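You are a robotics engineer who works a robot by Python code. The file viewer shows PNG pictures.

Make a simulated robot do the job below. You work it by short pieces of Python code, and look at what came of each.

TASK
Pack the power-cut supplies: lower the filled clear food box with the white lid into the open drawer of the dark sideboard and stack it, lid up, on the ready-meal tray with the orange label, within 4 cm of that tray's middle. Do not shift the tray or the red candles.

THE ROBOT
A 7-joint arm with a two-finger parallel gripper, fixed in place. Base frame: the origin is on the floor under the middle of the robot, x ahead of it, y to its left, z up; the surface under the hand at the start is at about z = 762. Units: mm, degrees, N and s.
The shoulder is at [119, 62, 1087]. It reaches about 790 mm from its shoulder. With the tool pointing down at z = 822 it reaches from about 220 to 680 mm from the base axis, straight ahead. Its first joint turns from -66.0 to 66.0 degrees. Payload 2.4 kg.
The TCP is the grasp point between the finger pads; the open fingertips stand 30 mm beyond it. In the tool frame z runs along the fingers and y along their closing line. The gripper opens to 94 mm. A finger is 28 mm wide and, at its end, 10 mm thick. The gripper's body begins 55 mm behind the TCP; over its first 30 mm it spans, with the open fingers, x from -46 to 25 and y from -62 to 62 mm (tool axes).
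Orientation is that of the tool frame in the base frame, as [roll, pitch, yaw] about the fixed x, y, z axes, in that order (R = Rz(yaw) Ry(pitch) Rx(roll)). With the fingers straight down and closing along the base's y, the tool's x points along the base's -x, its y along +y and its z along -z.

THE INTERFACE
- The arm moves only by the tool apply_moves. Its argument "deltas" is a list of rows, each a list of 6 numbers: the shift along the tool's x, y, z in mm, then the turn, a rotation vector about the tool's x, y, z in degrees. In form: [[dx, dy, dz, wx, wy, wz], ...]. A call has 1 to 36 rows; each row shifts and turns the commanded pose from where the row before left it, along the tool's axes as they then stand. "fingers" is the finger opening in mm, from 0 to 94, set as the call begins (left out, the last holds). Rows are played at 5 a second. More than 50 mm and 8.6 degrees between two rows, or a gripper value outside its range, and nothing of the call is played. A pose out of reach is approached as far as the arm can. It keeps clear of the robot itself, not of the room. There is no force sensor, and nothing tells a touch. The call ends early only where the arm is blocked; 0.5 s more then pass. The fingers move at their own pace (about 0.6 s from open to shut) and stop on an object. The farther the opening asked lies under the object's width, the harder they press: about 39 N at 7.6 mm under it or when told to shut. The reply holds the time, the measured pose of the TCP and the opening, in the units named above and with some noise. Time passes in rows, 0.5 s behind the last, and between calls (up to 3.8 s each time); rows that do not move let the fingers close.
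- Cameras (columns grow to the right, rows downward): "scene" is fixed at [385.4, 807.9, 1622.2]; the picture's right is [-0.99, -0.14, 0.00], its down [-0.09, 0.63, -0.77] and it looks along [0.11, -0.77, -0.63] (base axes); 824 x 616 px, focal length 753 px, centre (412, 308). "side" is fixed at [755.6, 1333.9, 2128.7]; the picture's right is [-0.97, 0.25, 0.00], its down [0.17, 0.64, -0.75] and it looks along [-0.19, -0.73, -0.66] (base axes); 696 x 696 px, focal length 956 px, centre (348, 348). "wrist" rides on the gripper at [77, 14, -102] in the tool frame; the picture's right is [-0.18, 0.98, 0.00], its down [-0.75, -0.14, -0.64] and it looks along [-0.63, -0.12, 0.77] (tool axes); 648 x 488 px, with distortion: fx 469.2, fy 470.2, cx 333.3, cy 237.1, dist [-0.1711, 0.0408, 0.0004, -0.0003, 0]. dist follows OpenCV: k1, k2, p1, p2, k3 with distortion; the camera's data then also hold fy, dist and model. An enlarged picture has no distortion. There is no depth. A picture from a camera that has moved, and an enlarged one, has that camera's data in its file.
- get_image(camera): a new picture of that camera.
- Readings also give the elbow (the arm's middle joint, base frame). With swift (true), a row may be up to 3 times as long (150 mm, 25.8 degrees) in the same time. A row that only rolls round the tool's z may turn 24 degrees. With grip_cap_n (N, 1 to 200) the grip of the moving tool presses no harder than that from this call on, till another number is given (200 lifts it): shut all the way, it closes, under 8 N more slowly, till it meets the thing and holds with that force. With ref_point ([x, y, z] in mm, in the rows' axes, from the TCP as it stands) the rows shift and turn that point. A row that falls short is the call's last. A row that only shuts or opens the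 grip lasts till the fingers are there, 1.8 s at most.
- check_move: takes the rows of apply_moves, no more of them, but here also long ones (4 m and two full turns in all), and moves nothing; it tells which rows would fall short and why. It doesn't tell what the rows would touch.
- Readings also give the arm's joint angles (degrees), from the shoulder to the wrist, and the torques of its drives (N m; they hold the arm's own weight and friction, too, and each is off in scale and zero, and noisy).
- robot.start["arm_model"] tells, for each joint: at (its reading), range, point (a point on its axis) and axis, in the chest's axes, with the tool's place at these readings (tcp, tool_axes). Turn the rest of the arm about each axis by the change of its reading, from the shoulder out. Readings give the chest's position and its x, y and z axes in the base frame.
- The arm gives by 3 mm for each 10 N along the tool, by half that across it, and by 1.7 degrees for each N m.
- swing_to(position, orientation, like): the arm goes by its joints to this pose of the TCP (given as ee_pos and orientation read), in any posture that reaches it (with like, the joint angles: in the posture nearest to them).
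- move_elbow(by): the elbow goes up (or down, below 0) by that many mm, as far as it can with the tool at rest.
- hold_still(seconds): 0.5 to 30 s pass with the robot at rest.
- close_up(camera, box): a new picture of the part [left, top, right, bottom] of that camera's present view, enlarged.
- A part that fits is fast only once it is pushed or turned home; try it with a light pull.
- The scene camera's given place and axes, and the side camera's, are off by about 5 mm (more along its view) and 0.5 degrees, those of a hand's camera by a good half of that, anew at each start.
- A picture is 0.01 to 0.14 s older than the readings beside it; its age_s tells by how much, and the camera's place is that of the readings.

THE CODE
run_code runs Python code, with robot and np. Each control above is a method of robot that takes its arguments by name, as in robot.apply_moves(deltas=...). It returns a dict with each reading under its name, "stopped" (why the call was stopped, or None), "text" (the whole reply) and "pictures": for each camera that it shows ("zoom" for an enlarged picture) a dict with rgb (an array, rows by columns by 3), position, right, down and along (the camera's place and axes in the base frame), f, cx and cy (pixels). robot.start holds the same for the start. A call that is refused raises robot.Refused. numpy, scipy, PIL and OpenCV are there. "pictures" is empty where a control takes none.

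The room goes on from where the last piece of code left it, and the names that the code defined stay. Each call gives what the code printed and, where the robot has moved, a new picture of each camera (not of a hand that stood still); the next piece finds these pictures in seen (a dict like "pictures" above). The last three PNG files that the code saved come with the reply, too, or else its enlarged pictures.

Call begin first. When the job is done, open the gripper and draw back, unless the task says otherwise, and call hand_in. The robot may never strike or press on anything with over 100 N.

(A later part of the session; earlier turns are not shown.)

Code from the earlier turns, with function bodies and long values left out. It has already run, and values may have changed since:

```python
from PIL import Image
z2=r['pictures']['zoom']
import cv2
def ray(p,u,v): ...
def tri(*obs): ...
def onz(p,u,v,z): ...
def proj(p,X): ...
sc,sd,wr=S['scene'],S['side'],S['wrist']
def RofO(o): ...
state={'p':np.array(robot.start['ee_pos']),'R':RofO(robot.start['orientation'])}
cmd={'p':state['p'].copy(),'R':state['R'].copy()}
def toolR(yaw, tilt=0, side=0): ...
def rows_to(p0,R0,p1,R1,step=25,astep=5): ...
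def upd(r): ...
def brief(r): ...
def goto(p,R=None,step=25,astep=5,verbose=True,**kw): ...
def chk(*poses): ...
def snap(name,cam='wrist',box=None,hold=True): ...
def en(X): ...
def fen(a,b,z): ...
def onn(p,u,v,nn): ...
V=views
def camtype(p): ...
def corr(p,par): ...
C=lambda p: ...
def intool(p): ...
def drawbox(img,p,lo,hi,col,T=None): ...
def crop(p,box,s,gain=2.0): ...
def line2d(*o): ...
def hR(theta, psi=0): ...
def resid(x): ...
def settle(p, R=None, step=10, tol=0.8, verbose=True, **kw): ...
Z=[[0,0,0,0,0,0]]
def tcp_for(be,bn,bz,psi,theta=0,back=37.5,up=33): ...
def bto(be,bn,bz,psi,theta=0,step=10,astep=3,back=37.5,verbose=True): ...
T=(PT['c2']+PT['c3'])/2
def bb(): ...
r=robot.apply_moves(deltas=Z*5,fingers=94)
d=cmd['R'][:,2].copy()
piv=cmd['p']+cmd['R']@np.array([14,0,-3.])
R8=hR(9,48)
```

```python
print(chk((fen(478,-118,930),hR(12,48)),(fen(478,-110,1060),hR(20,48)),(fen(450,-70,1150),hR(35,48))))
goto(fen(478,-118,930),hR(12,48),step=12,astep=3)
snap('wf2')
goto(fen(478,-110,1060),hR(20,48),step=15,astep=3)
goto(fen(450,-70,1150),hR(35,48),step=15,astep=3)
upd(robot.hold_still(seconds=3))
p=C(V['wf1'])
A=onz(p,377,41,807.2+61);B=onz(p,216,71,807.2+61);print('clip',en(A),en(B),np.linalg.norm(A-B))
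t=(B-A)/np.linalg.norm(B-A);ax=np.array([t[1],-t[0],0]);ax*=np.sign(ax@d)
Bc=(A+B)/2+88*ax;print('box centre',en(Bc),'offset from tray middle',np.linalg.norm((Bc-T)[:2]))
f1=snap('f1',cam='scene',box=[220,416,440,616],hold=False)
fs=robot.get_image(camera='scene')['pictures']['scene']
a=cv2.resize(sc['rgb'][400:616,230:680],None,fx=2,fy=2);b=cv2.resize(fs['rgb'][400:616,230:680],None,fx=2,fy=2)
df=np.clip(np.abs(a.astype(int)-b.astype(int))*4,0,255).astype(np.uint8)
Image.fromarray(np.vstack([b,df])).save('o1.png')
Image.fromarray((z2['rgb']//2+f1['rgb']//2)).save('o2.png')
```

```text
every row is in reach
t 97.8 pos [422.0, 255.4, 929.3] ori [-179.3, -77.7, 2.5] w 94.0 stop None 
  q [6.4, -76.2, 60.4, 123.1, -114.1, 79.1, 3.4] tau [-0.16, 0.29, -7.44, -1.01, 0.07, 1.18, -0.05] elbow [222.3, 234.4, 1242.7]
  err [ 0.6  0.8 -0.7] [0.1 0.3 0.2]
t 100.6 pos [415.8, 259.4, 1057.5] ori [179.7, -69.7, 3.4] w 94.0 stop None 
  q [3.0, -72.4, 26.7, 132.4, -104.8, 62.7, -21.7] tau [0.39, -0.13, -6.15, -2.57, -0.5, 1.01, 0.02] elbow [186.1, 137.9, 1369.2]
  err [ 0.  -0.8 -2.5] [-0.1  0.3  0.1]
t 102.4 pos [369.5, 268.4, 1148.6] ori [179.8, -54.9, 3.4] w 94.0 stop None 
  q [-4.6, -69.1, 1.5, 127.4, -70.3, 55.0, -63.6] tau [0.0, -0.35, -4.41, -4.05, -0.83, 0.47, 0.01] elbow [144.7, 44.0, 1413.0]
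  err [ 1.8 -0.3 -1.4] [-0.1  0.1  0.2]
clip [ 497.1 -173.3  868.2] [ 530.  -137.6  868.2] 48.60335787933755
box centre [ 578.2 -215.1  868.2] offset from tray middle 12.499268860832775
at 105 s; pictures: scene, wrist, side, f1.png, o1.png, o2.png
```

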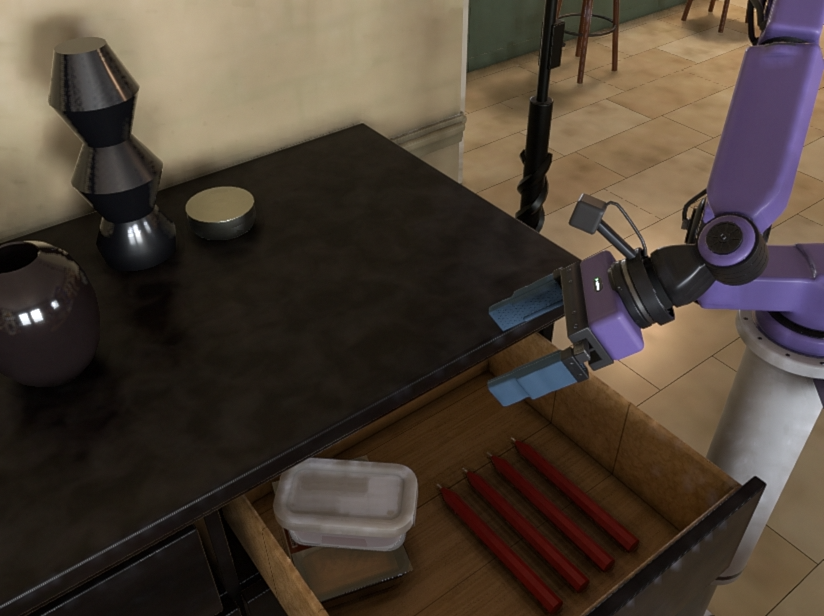

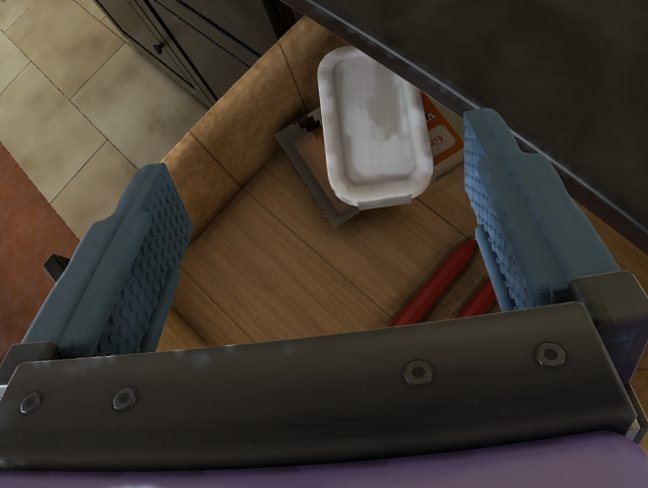

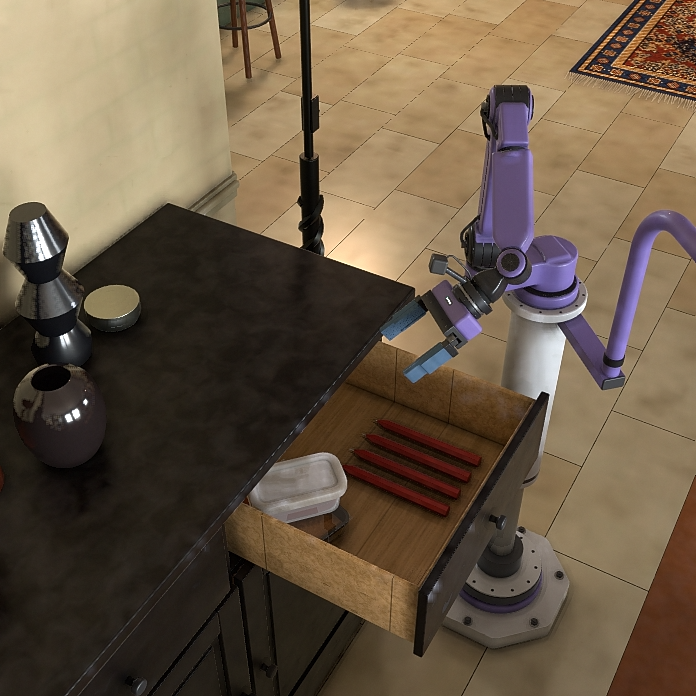

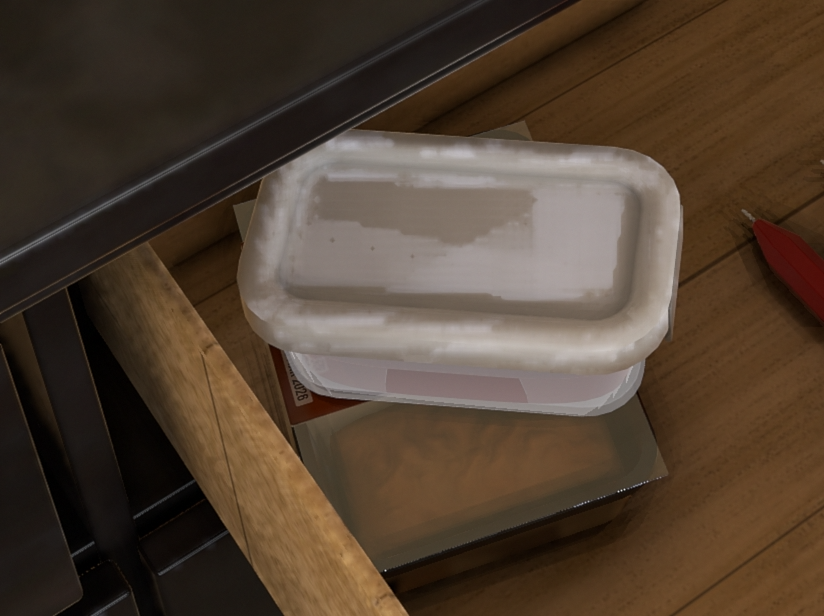

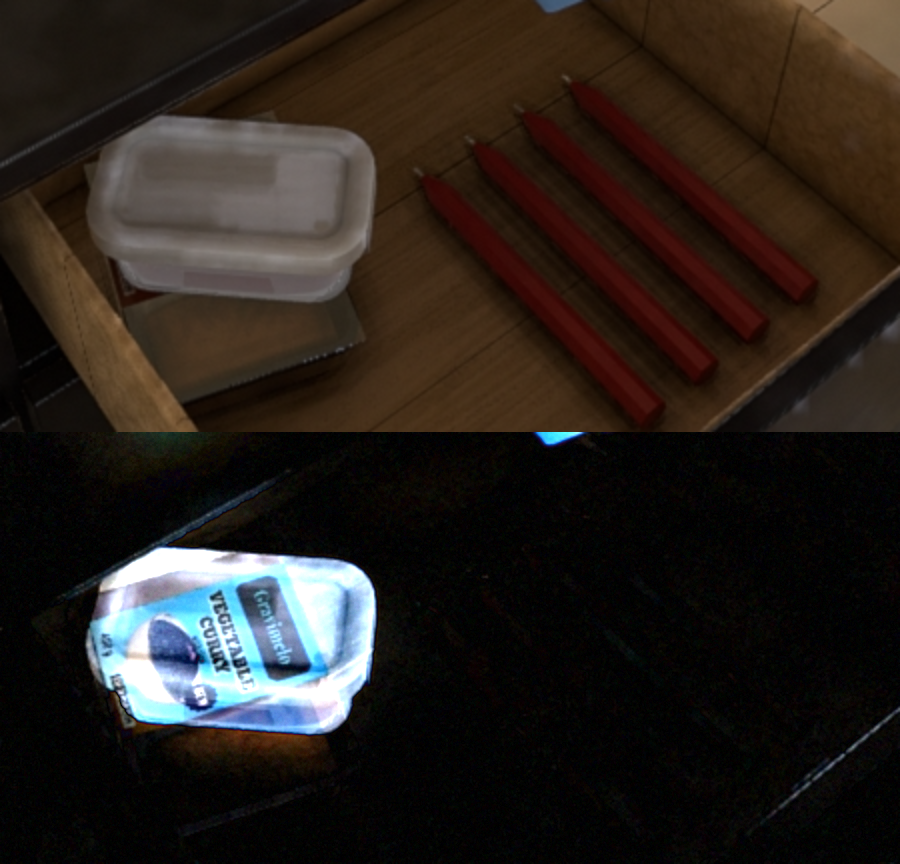

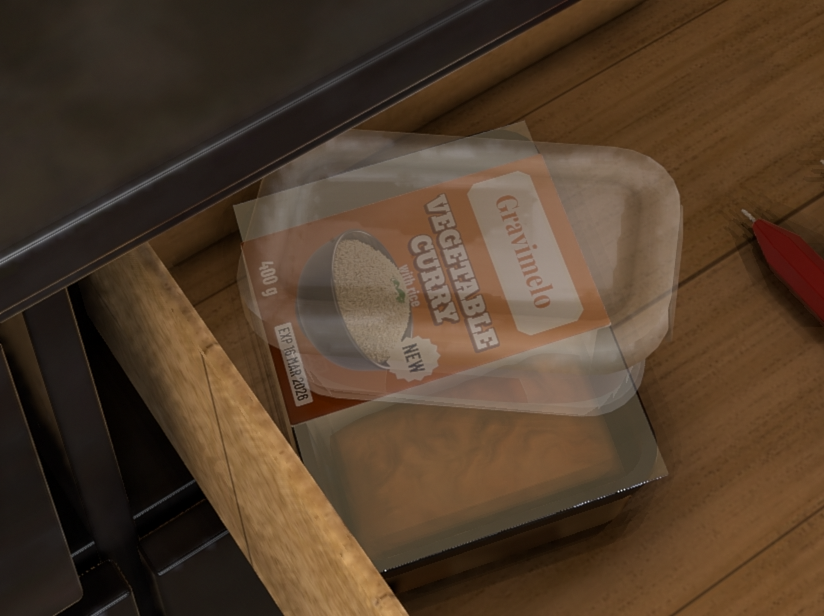

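Request:
hand_in()

```text
Handed in.
```

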